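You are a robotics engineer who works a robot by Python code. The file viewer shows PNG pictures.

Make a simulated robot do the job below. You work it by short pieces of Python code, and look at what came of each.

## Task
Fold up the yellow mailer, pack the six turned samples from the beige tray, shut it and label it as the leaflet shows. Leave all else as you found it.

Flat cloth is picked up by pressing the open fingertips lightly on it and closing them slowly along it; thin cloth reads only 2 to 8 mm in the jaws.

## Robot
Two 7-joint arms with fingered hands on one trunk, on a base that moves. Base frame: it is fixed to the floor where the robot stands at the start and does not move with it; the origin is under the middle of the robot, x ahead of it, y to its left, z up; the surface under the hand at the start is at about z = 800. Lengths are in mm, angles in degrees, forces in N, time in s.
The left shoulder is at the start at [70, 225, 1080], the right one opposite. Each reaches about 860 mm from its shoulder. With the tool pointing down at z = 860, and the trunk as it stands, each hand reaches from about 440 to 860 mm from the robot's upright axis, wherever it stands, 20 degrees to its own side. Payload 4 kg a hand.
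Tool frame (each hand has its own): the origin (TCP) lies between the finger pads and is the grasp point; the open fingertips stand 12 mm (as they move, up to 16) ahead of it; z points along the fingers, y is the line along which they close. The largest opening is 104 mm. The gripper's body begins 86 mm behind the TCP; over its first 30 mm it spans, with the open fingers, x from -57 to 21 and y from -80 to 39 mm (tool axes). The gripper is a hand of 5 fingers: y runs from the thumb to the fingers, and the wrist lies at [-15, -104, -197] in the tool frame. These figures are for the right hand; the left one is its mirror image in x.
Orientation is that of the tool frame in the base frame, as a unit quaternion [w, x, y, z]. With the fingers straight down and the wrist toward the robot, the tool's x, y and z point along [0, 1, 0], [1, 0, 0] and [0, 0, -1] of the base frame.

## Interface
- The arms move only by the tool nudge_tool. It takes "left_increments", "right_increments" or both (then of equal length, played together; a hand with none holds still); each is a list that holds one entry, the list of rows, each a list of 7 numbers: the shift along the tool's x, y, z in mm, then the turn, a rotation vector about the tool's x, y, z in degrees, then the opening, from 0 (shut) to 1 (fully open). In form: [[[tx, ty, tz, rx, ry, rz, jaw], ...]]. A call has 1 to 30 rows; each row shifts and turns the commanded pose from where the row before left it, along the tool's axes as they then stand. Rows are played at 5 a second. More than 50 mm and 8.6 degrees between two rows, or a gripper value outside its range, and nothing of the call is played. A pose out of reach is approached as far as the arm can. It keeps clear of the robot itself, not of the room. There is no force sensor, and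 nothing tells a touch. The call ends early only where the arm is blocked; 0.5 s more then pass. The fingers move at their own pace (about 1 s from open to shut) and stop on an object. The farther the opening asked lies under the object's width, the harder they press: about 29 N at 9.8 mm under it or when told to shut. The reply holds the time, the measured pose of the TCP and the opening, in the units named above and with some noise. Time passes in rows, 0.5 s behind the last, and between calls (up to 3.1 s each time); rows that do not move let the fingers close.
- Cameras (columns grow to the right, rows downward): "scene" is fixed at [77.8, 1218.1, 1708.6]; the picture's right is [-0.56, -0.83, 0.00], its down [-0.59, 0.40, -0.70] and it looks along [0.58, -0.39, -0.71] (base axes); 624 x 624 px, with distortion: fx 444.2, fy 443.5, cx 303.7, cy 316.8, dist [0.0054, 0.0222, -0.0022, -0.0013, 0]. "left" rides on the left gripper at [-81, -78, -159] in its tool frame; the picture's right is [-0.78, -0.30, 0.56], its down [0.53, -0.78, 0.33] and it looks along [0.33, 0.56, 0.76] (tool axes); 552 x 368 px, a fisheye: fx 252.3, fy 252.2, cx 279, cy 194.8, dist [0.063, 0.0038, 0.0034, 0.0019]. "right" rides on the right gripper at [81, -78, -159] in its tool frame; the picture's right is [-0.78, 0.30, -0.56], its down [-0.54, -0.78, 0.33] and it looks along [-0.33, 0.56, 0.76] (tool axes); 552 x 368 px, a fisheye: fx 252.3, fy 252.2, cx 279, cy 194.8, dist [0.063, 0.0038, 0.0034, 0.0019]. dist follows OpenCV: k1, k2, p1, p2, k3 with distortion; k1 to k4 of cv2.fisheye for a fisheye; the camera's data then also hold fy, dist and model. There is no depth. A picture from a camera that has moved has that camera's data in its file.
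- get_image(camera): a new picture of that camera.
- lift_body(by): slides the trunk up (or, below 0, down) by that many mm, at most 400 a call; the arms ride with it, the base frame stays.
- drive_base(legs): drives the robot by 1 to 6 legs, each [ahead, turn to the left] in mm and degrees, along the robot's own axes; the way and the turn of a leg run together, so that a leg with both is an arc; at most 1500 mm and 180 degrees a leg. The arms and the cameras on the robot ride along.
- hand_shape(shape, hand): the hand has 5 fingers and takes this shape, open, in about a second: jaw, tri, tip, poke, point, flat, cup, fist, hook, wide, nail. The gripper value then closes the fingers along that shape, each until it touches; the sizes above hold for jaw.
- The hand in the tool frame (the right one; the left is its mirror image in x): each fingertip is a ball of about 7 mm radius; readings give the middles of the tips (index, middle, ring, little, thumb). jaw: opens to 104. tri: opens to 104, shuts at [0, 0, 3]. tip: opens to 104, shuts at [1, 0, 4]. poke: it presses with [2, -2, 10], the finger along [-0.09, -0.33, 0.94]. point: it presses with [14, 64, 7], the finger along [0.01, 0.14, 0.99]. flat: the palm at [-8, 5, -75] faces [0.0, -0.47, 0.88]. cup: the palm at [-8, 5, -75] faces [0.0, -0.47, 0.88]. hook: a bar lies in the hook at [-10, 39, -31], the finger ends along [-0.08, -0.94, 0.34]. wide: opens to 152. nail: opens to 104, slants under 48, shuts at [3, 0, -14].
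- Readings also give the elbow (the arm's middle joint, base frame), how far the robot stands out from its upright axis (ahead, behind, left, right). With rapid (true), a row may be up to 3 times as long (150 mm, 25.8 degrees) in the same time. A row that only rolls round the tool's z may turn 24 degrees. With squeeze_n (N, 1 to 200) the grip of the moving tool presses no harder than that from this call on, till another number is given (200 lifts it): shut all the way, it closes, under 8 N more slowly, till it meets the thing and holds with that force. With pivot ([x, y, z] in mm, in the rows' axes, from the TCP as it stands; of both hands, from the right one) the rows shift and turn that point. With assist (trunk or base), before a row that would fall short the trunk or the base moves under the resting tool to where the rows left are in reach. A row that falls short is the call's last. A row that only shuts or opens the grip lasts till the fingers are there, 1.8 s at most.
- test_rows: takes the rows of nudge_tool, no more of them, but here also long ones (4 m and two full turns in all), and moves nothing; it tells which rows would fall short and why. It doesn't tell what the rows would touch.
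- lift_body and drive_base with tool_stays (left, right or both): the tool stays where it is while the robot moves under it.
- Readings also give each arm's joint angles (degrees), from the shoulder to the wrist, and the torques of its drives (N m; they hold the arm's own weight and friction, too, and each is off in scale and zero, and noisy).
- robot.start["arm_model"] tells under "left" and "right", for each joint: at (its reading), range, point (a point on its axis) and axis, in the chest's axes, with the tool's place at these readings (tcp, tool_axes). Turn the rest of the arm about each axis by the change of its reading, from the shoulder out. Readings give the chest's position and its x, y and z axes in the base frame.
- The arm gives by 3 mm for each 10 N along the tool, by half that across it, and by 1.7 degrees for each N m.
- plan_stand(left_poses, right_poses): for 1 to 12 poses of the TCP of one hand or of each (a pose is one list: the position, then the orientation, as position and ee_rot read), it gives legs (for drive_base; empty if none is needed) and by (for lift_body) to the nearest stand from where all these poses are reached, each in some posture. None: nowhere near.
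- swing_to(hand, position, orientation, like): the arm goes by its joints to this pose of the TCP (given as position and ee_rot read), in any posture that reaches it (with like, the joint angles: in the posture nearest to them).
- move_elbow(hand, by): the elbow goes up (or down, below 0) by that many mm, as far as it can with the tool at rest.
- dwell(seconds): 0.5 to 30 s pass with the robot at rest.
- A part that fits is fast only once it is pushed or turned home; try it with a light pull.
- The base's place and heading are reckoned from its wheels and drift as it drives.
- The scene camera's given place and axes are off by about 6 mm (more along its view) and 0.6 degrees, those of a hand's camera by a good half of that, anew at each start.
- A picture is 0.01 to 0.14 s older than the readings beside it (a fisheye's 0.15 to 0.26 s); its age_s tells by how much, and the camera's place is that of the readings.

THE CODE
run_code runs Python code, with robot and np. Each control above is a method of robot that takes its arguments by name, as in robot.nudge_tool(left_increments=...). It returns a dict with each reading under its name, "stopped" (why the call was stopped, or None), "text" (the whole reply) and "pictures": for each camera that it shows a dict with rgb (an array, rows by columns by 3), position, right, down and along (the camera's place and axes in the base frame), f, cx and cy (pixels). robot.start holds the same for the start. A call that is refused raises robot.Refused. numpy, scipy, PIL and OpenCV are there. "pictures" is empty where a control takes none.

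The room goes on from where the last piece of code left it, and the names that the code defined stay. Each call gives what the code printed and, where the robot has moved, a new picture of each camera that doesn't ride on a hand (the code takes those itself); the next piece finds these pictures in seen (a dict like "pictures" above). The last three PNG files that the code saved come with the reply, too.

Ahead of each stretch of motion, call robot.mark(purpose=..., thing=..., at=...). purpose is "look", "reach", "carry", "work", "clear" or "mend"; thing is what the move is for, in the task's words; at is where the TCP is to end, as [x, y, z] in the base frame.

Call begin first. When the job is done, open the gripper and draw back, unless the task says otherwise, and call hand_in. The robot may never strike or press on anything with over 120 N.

Request:
begin()

```text
The code runs in /workdir/runs/start0.
clock: 0.0
left_position: [337.8, 509.5, 1019.6]
left_ee_rot: [0.0, 0.708, 0.706, -0.001]
left_gripper_width: 103.3
left_shape: jaw
left_fingertips: [[-6.5, 57.3, 3.3], [10.8, 59.4, 3.7], [27.7, 59.6, -0.6], [42.4, 56.8, -18.8], [-0.3, -58.6, 1.9]]
left_joint angles: [-2.9, 64.1, 59.1, 117.4, 78.9, -112.9, 5.0]
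left_joint torques: [5.05, 15.45, 4.07, 1.59, 0.0, 0.79, 0.07]
left_elbow: [73.7, 528.6, 950.7]
right_position: [593.3, 28.5, 1022.5]
right_ee_rot: [0.0, 0.706, 0.708, 0.0]
right_gripper_width: 103.8
right_shape: jaw
right_fingertips: [[6.3, 58.1, 3.2], [-11.3, 59.0, 4.3], [-27.7, 58.9, 0.0], [-42.5, 57.0, -18.9], [0.4, -59.1, 1.6]]
right_joint angles: [101.5, 11.8, -80.6, 84.3, -115.1, 91.0, -109.8]
right_joint torques: [11.39, 2.78, 7.26, -1.15, -0.57, -0.3, 0.05]
right_elbow: [392.2, -274.9, 1146.9]
trunk travel left (down, up): [-575.0, 365.0]
robot x, y, heading: [0.6, 0.0, -0.1]
stands out: [670.0, 270.0, 595.0, 339.0]
chest position: [0.7, 1.6, 1078.7]
chest axes: [[1.0, 0.0, -0.0001], [0.0, 1.0, -0.0002], [0.0001, 0.0002, 1.0]]
at 0 s; pictures: scene
```

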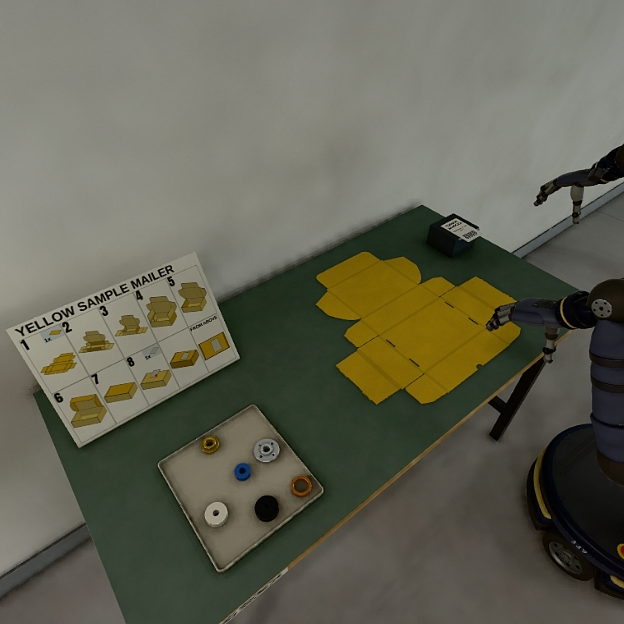

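```python
import numpy as np, cv2, json
from PIL import Image
print(robot.start.keys())
print(robot.start['arm_model'])
s=robot.get_image(camera='scene')
print(s.keys()); 
p=s['pictures']['scene']
print({k:v for k,v in p.items() if k!='rgb'})
im=Image.fromarray(p['rgb'])
im.crop((0,240,250,460)).resize((1500,1320),Image.LANCZOS).save('leaf.png')
for c in ['left','right']:
    r=robot.get_image(camera=c)['pictures'][c]
    print({k:v for k,v in r.items() if k!='rgb'})
    Image.fromarray(r['rgb']).resize((1104,736),Image.LANCZOS).save(c+'.png')
```

```text
dict_keys(['stopped', 'text', 'clock', 'left_position', 'left_ee_rot', 'left_gripper_width', 'left_shape', 'left_fingertips', 'left_joint angles', 'left_joint torques', 'left_elbow', 'right_position', 'right_ee_rot', 'right_gripper_width', 'right_shape', 'right_fingertips', 'right_joint angles', 'right_joint torques', 'right_elbow', 'trunk travel left (down, up)', 'robot x, y, heading', 'stands out', 'chest position', 'chest axes', 'pictures', 'arm_model'])
{'left': {'at': [-2.86, 64.06, 59.13, 117.41, 78.94, -112.86, 5.02], 'range': [[-66.0, 170.0], [-23.0, 147.0], [-147.0, 147.0], [2.0, 144.0], [-164.0, 164.0], [-115.0, 115.0], [-172.0, 172.0]], 'point': [[69.8, 154.8, 0.1], [69.8, 224.8, 0.1], [67.7, 313.8, -43.1], [73.7, 529.1, -129.1], [127.9, 540.5, -44.4], [233.1, 523.4, 137.5], [266.2, 523.4, 93.5]], 'axis': [[0.0, -1.0, -0.0002], [0.9988, 0.0, -0.0498], [0.0218, -0.8993, 0.4368], [0.8342, -0.2244, -0.5037], [-0.4991, 0.0808, -0.8627], [-0.0699, -0.9962, -0.0529], [-0.602, -0.0001, 0.7985]], 'slides': [False, False, False, False, False, False, False], 'tcp': [337.6, 508.5, -59.8], 'tool_axes': [[0.0, 1.0, 0.0001], [1.0, 0.0, 0.0002], [0.0002, 0.0001, -1.0]]}, 'right': {'at': [101.54, 11.77, -80.64, 84.25, -115.14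, 91.02, -109.82], 'range': [[-66.0, 170.0], [-23.0, 147.0], [-147.0, 147.0], [2.0, 144.0], [-164.0, 164.0], [-115.0, 115.0], [-172.0, 172.0]], 'point': [[69.8, -155.2, 0.0], [69.8, -225.2, 0.0], [164.8, -245.4, 19.4], [389.7, -273.2, 68.7], [434.2, -185.9, 93.9], [489.0, 12.3, 139.9], [522.1, 12.4, 96.0]], 'axis': [[0.0, -1.0, -0.0002], [0.2002, 0.0002, -0.9798], [0.9591, -0.2041, 0.1959], [-0.23, -0.1594, 0.96], [0.2599, 0.9406, 0.2184], [-0.7513, 0.3391, -0.5662], [0.6019, 0.0002, -0.7986]], 'slides': [False, False, False, False, False, False, False], 'tcp': [593.4, 27.4, -57.3], 'tool_axes': [[-0.0001, 1.0, 0.0002], [1.0, 0.0001, 0.0001], [0.0001, 0.0002, -1.0]]}}
dict_keys(['stopped', 'text', 'taken', 'pictures'])
{'position': array([  77.8, 1218.1, 1708.6]), 'right': array([-0.5603, -0.8283,  0.    ]), 'down': array([-0.589 ,  0.3984, -0.7031]), 'along': array([ 0.5824, -0.3939, -0.7111]), 'f': 444.2, 'cx': 303.7, 'cy': 316.8, 'fy': 443.5, 'dist': array([ 0.0054,  0.0222, -0.0022, -0.0013,  0.    ]), 'model': 'radial', 'age_s': 0.055}
{'position': array([ 260.3,  427.6, 1177.3]), 'right': array([-0.2969, -0.7761, -0.5564]), 'down': array([-0.7759,  0.5357, -0.3332]), 'along': array([ 0.5567,  0.3328, -0.7612]), 'f': 252.3, 'cx': 279.0, 'cy': 194.8, 'fy': 252.2, 'dist': array([0.063 , 0.0038, 0.0034, 0.0019]), 'model': 'fisheye', 'age_s': 0.191}
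{'position': array([ 515.7,  110. , 1180.7]), 'right': array([ 0.2951, -0.776 ,  0.5574]), 'down': array([-0.7775, -0.5342, -0.332 ]), 'along': array([ 0.5554, -0.3354, -0.761 ]), 'f': 252.3, 'cx': 279.0, 'cy': 194.8, 'fy': 252.2, 'dist': array([0.063 , 0.0038, 0.0034, 0.0019]), 'model': 'fisheye', 'age_s': 0.186}
at 0 s; pictures: leaf.png, left.png, right.png
```

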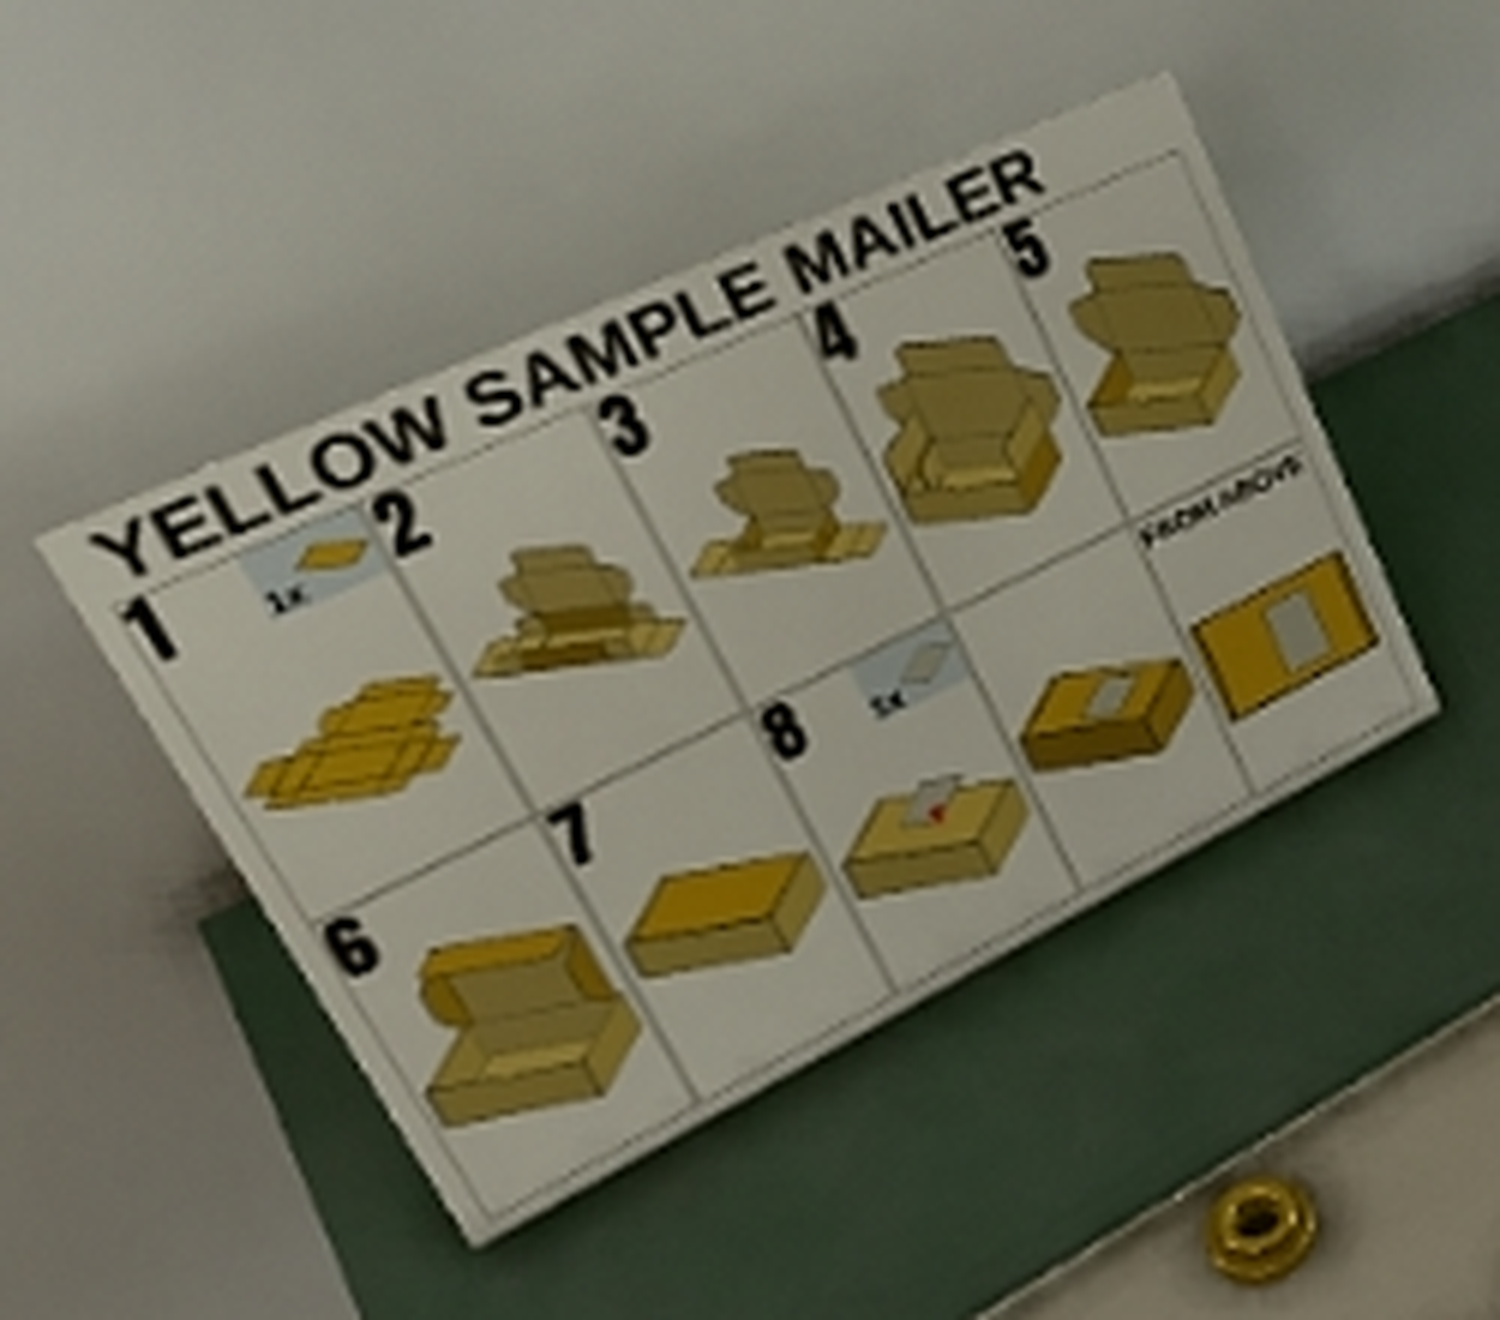

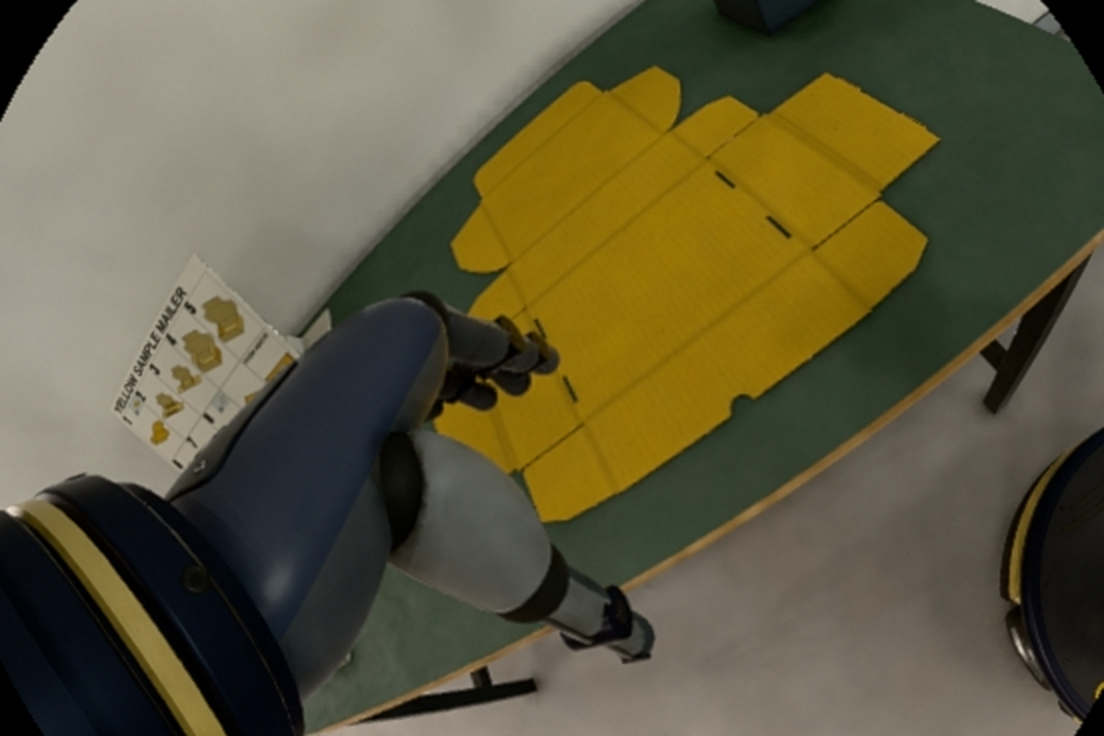

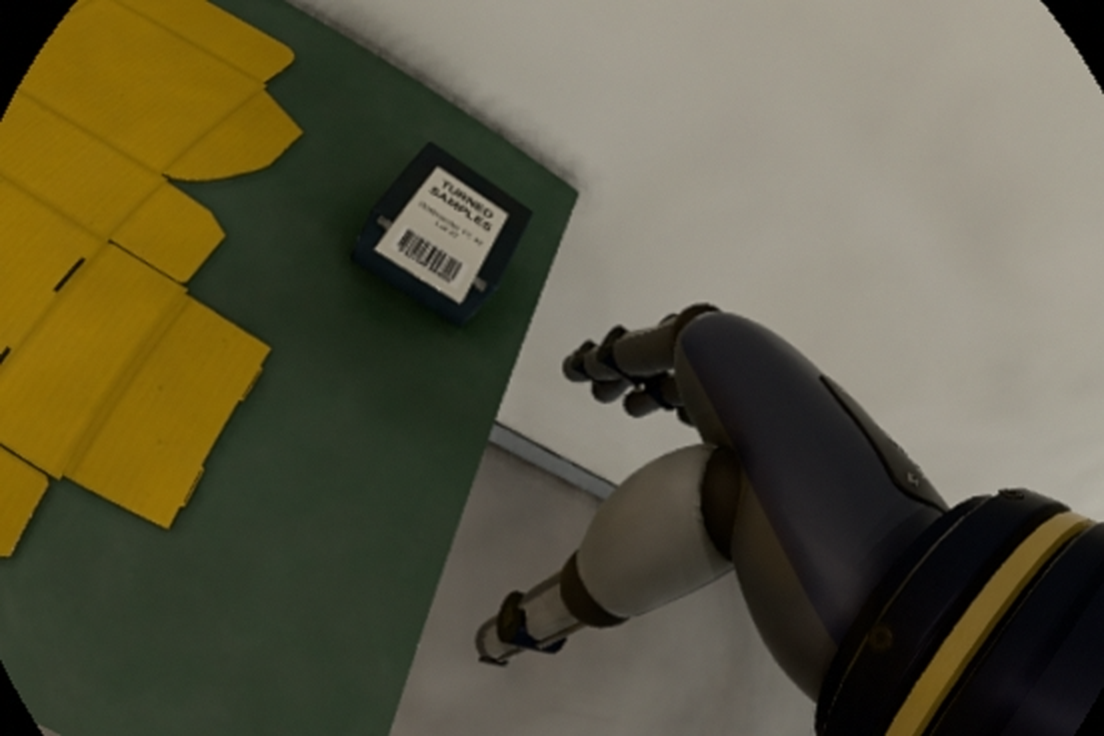

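```python
src = r'''
import numpy as np, cv2
from PIL import Image, ImageDraw
from scipy.spatial.transform import Rotation as Rot
def Rcam(p): return np.array([p['right'],p['down'],p['along']],float)
def proj(p,X):
    X=np.atleast_2d(np.asarray(X,float)); c=(X-p['position'])@Rcam(p).T
    d=p['dist']
    if p['model']=='fisheye':
        r=np.hypot(c[:,0],c[:,1]); th=np.arctan2(r,c[:,2])
        td=th*(1+d[0]*th**2+d[1]*th**4+d[2]*th**6+d[3]*th**8)
        s=td/np.maximum(r,1e-9)
        return np.stack([p['f']*c[:,0]*s+p['cx'],p['fy']*c[:,1]*s+p['cy']],1)
    x=c[:,0]/c[:,2]; y=c[:,1]/c[:,2]; r2=x*x+y*y
    k=1+d[0]*r2+d[1]*r2**2+d[4]*r2**3
    xd=x*k+2*d[2]*x*y+d[3]*(r2+2*x*x); yd=y*k+d[2]*(r2+2*y*y)+2*d[3]*x*y
    return np.stack([p['f']*xd+p['cx'],p['fy']*yd+p['cy']],1)
def ray(p,uv):
    uv=np.atleast_2d(np.asarray(uv,float)); d=p['dist']
    if p['model']=='fisheye':
        x=(uv[:,0]-p['cx'])/p['f']; y=(uv[:,1]-p['cy'])/p['fy']; td=np.hypot(x,y); th=td.copy()
        for i in range(20):
            f=th*(1+d[0]*th**2+d[1]*th**4+d[2]*th**6+d[3]*th**8)-td
            g=1+3*d[0]*th**2+5*d[1]*th**4+7*d[2]*th**6+9*d[3]*th**8
            th=th-f/g
        s=np.sin(th)/np.maximum(td,1e-9); c=np.stack([x*s,y*s,np.cos(th)],1)
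    else:
        K=np.array([[p['f'],0,p['cx']],[0,p['fy'],p['cy']],[0,0,1]])
        n=cv2.undistortPoints(uv.reshape(-1,1,2),K,np.asarray(d)).reshape(-1,2)
        c=np.c_[n,np.ones(len(n))]; c/=np.linalg.norm(c,axis=1)[:,None]
    return c@Rcam(p)
def onz(p,uv,z):
    r=ray(p,uv); t=(z-p['position'][2])/r[:,2]
    return p['position']+r*t[:,None]
def tri(obs):
    A=np.zeros((3,3)); b=np.zeros(3)
    for p,uv in obs:
        r=ray(p,uv)[0]; M=np.eye(3)-np.outer(r,r); A+=M; b+=M@p['position']
    X=np.linalg.solve(A,b)
    return X,[float(np.linalg.norm(np.cross(X-p['position'],ray(p,uv)[0]))) for p,uv in obs]
def topview(p,z,x0,x1,y0,y1,s=2.0,grid=50,gain=1.0):
    # image: up=+x, left=+y
    H=int((x1-x0)*s); W=int((y1-y0)*s)
    xs=x1-(np.arange(H)+.5)/s; ys=y1-(np.arange(W)+.5)/s
    Xg,Yg=np.meshgrid(xs,ys,indexing='ij')
    uv=proj(p,np.c_[Xg.ravel(),Yg.ravel(),np.full(Xg.size,z)]).reshape(H,W,2).astype(np.float32)
    im=cv2.remap(np.asarray(p['rgb'],np.float32),uv[...,0],uv[...,1],cv2.INTER_CUBIC)
    im=np.clip(im*gain,0,255).astype(np.uint8)
    if grid:
        for x in range(int(np.ceil(x0/grid)*grid),int(x1)+1,grid):
            v=int((x1-x)*s); cv2.putText(im,str(x),(2,v-2),0,0.45,(255,255,255),1)
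            for y in range(int(np.ceil(y0/grid)*grid),int(y1)+1,grid):
                u=int((y1-y)*s); cv2.drawMarker(im,(u,v),(0,255,255),cv2.MARKER_CROSS,7,1)
        for y in range(int(np.ceil(y0/grid)*grid),int(y1)+1,grid):
            u=int((y1-y)*s); cv2.putText(im,str(y),(u+2,12),0,0.45,(255,255,255),1)
    return im
def save(im,name): Image.fromarray(np.clip(im,0,255).astype(np.uint8)).save(name)
def zoom(p,box,k,name=None,gain=1.0,pts=None,ticks=True):
    rgb=np.asarray(p['rgb'],np.float32)[box[1]:box[3],box[0]:box[2]]
    im=np.clip(cv2.resize(rgb,None,fx=k,fy=k,interpolation=cv2.INTER_CUBIC)*gain,0,255).astype(np.uint8)
    if ticks:
        st=10 if k>=6 else 20 if k>=3 else 50
        for u in range(int(np.ceil(box[0]/st)*st),box[2],st):
            x=int((u-box[0]+.5)*k); cv2.line(im,(x,0),(x,6),(255,255,255),1); cv2.putText(im,str(u),(x-12,18),0,0.4,(255,255,255),1)
        for v in range(int(np.ceil(box[1]/st)*st),box[3],st):
            y=int((v-box[1]+.5)*k); cv2.line(im,(0,y),(6,y),(255,255,255),1); cv2.putText(im,str(v),(8,y+4),0,0.4,(255,255,255),1)
    if pts is not None:
        for u,v in proj(p,pts):
            cv2.circle(im,(int((u-box[0]+.5)*k),int((v-box[1]+.5)*k)),3,(255,0,0),-1)
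    if name: save(im,name)
    return im
'''
open('u.py','w').write(src); exec(src)
def grab(c,n=1):
    ps=[robot.get_image(camera=c)['pictures'][c] for i in range(n)]
    p=dict(ps[-1]); p['rgb']=np.mean([q['rgb'].astype(np.float32) for q in ps],0)
    for k in ['position','right','down','along']: p[k]=np.mean([q[k] for q in ps],0)
    return p
S0=grab('scene',10); L0=grab('left',8); R0=grab('right',8)
for n,p in [('S',S0),('L',L0),('R',R0)]:
    save(topview(p,800,330,950,-100,700,1.8,gain=1.4),'top%s.png'%n)
```

```text
at 0 s; pictures: topS.png, topL.png, topR.png
```

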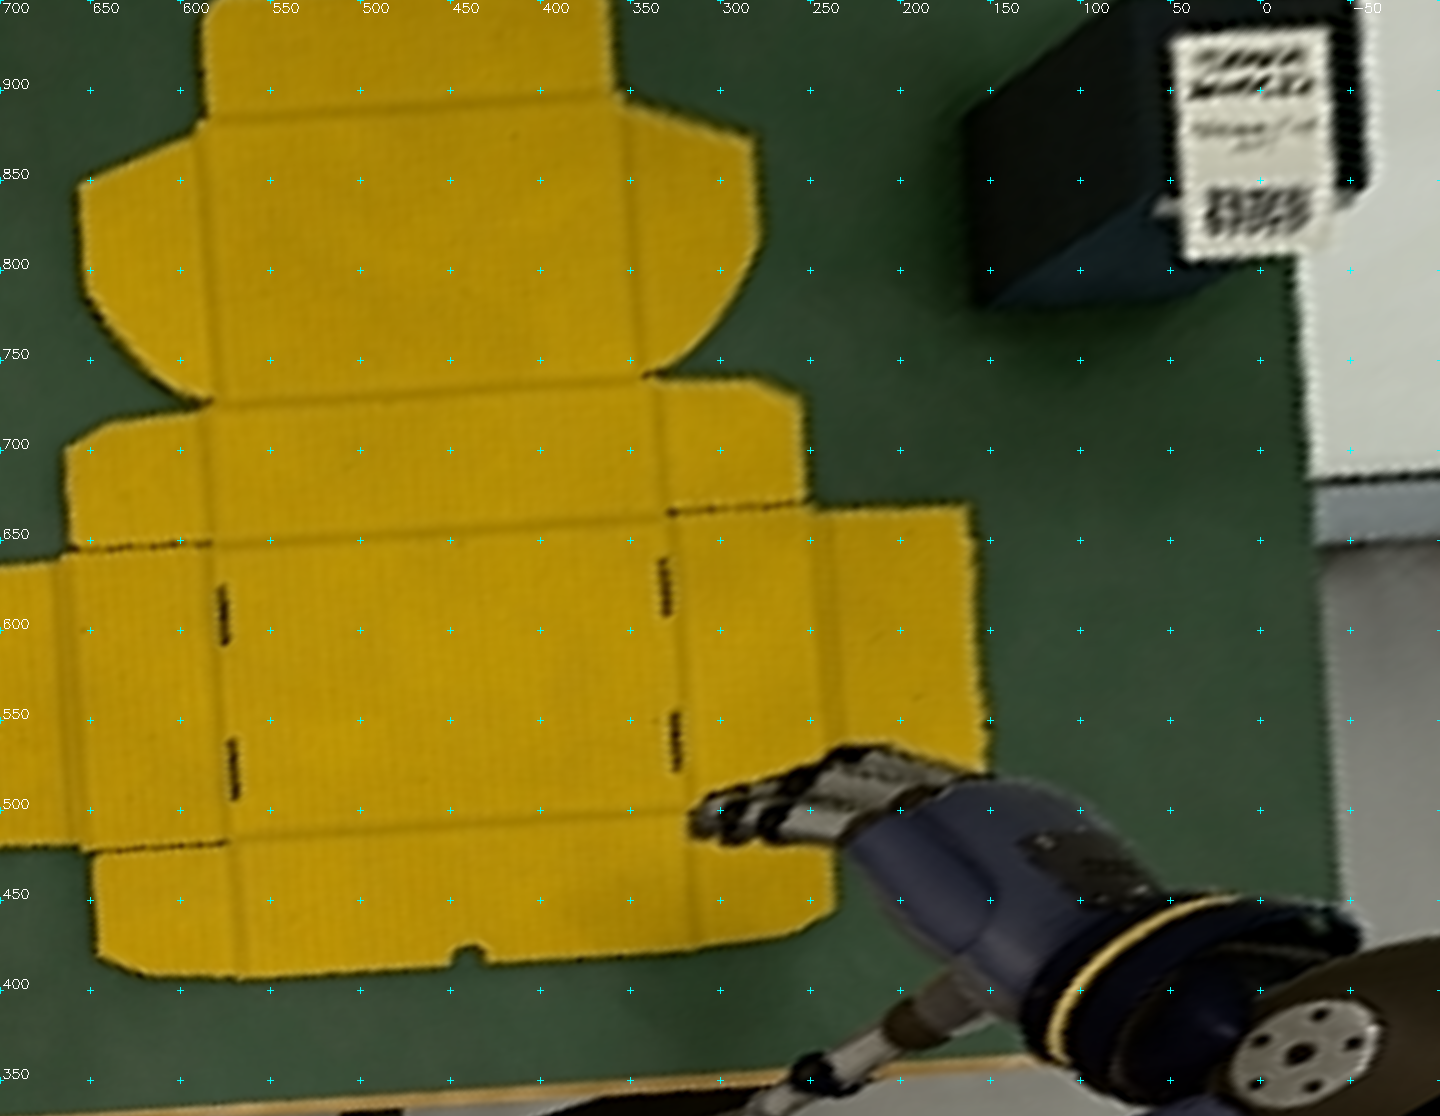

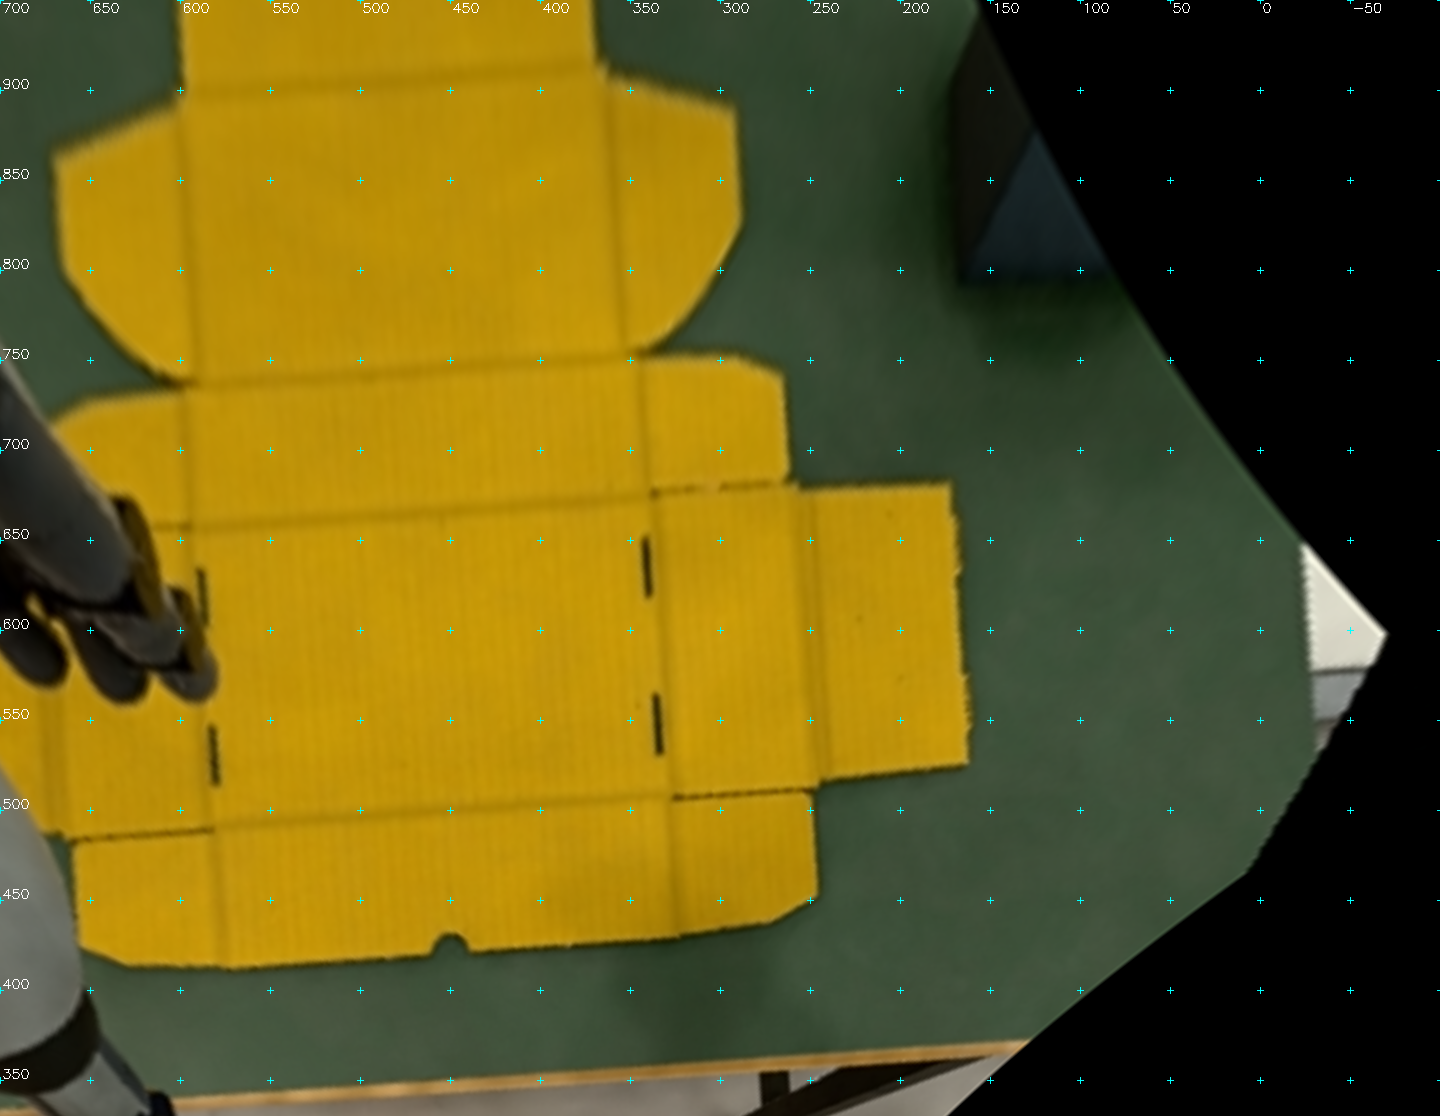

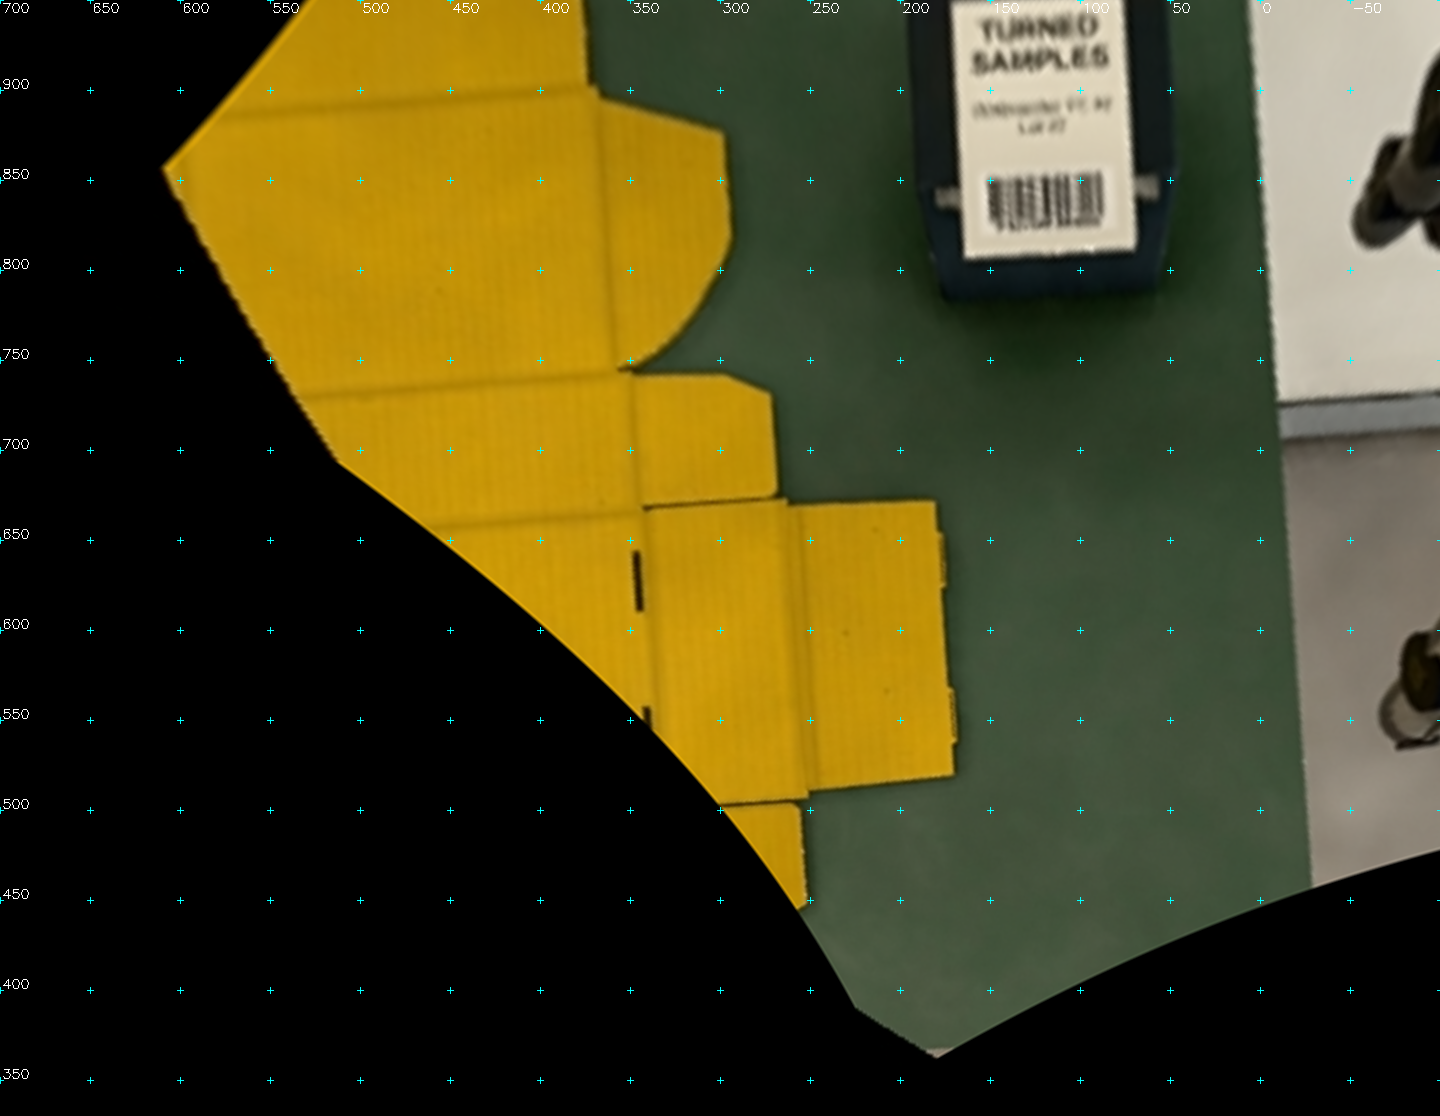

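```python
S0=grab('scene',30)
srcq=np.float32([[5.6,329.5],[194.5,251.3],[239.7,357.7],[79,447.7]])
W,H=1800,1080
M=cv2.getPerspectiveTransform(srcq,np.float32([[0,0],[W,0],[W,H],[0,H]]))
w=cv2.warpPerspective(S0['rgb'],M,(W,H),flags=cv2.INTER_LANCZOS4)
w=w+1.2*(w-cv2.GaussianBlur(w,(0,0),7))
save(w*1.5,'leaf.png')
save(topview(S0,800,250,1150,-100,1500,1.1,gain=1.4),'topS.png')
zoom(L0,(40,110,180,250),9,'l2.png',gain=1.4)
```

```text
at 0 s; pictures: leaf.png, topS.png, l2.png
```

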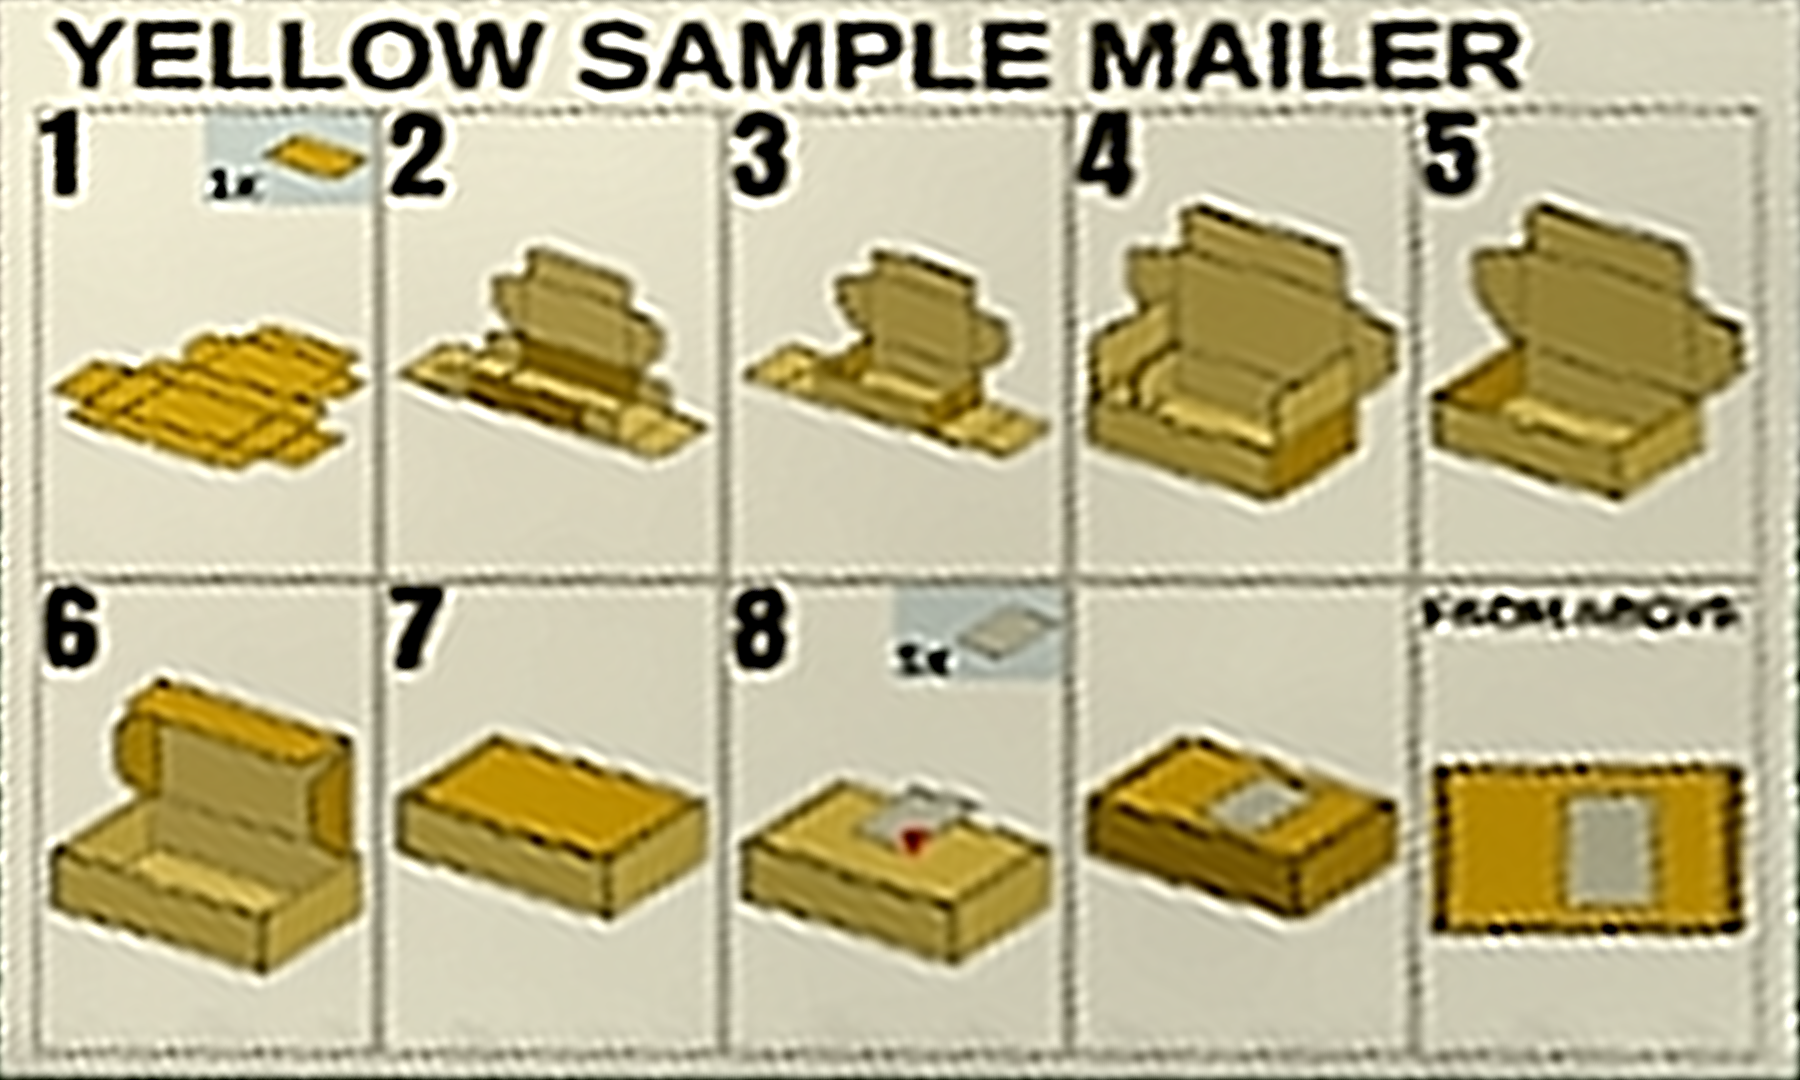

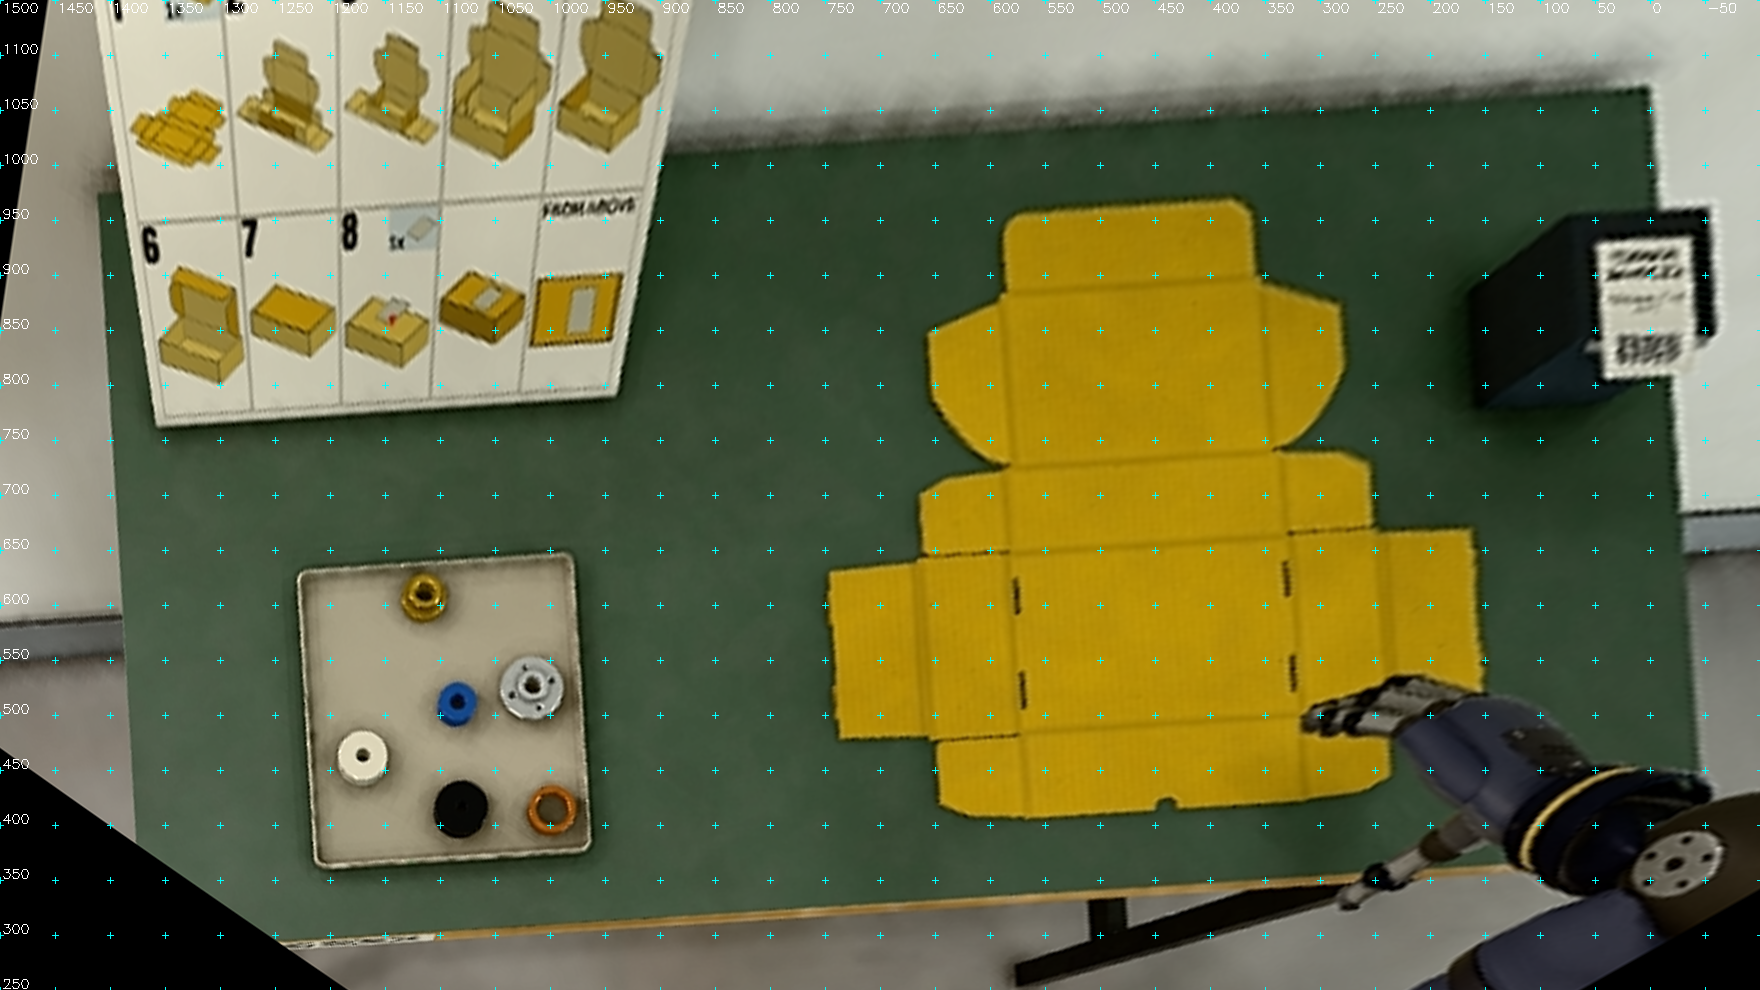

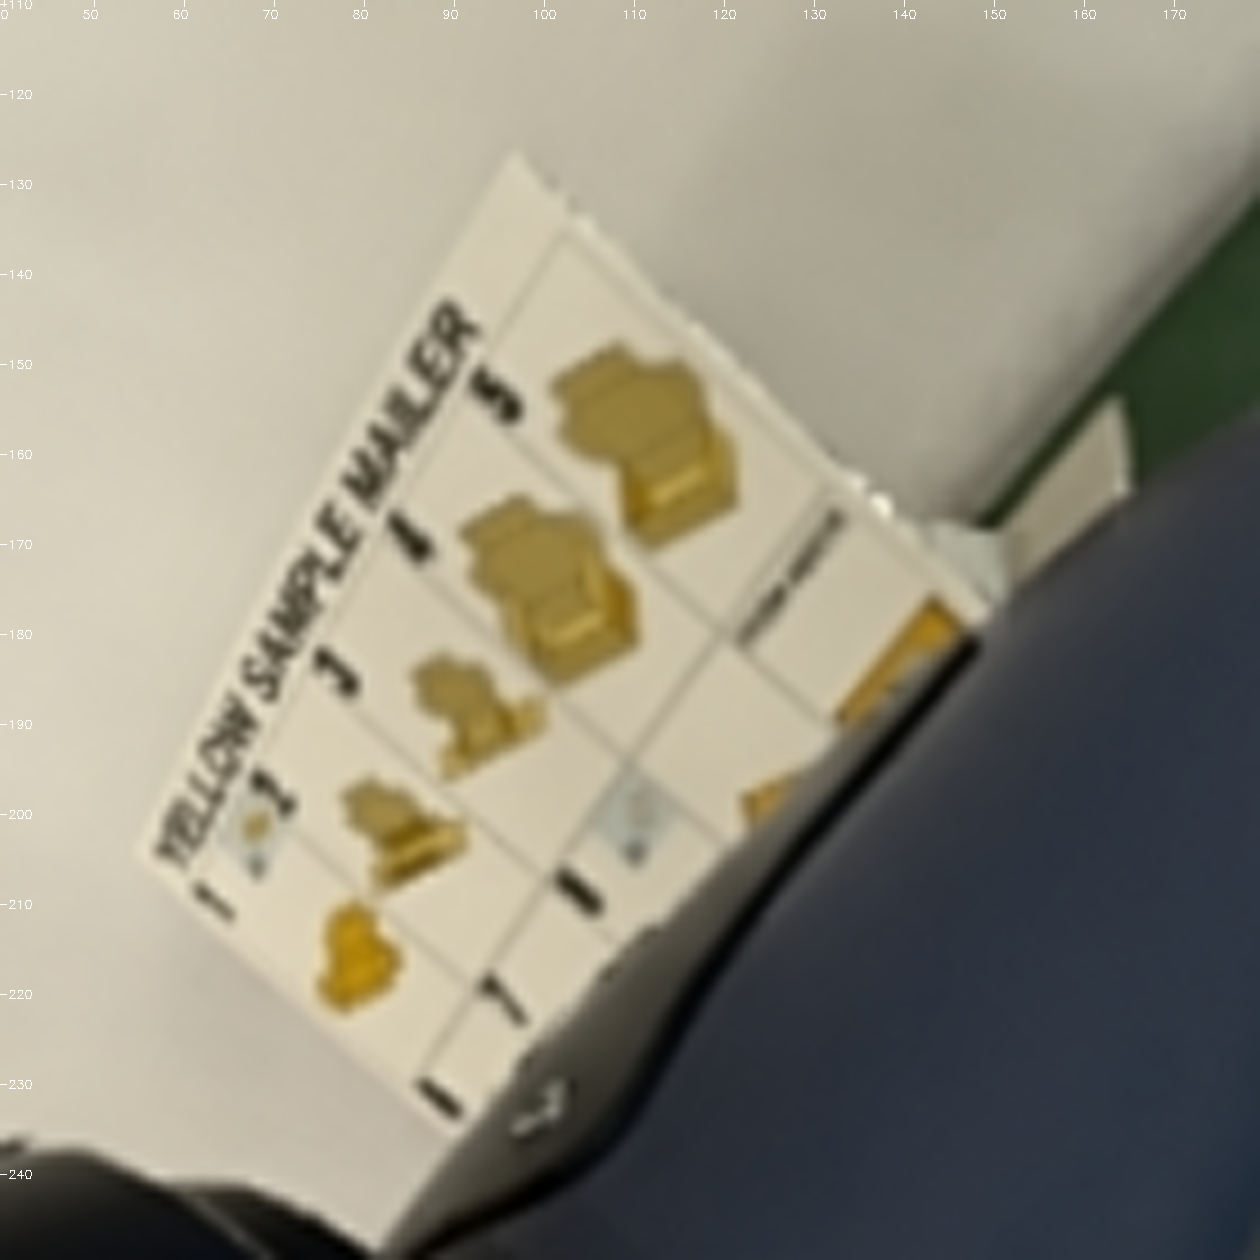

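```python
import time, os
print(os.cpu_count())
R0=grab('right',20); L0=grab('left',20)
zoom(R0,(0,60,160,290),6,'a.png',gain=1.4)
zoom(R0,(220,130,400,350),6,'b.png',gain=1.8)
zoom(L0,(250,20,480,270),6,'c.png',gain=1.4)
```

```text
2
at 0 s; pictures: a.png, b.png, c.png
```

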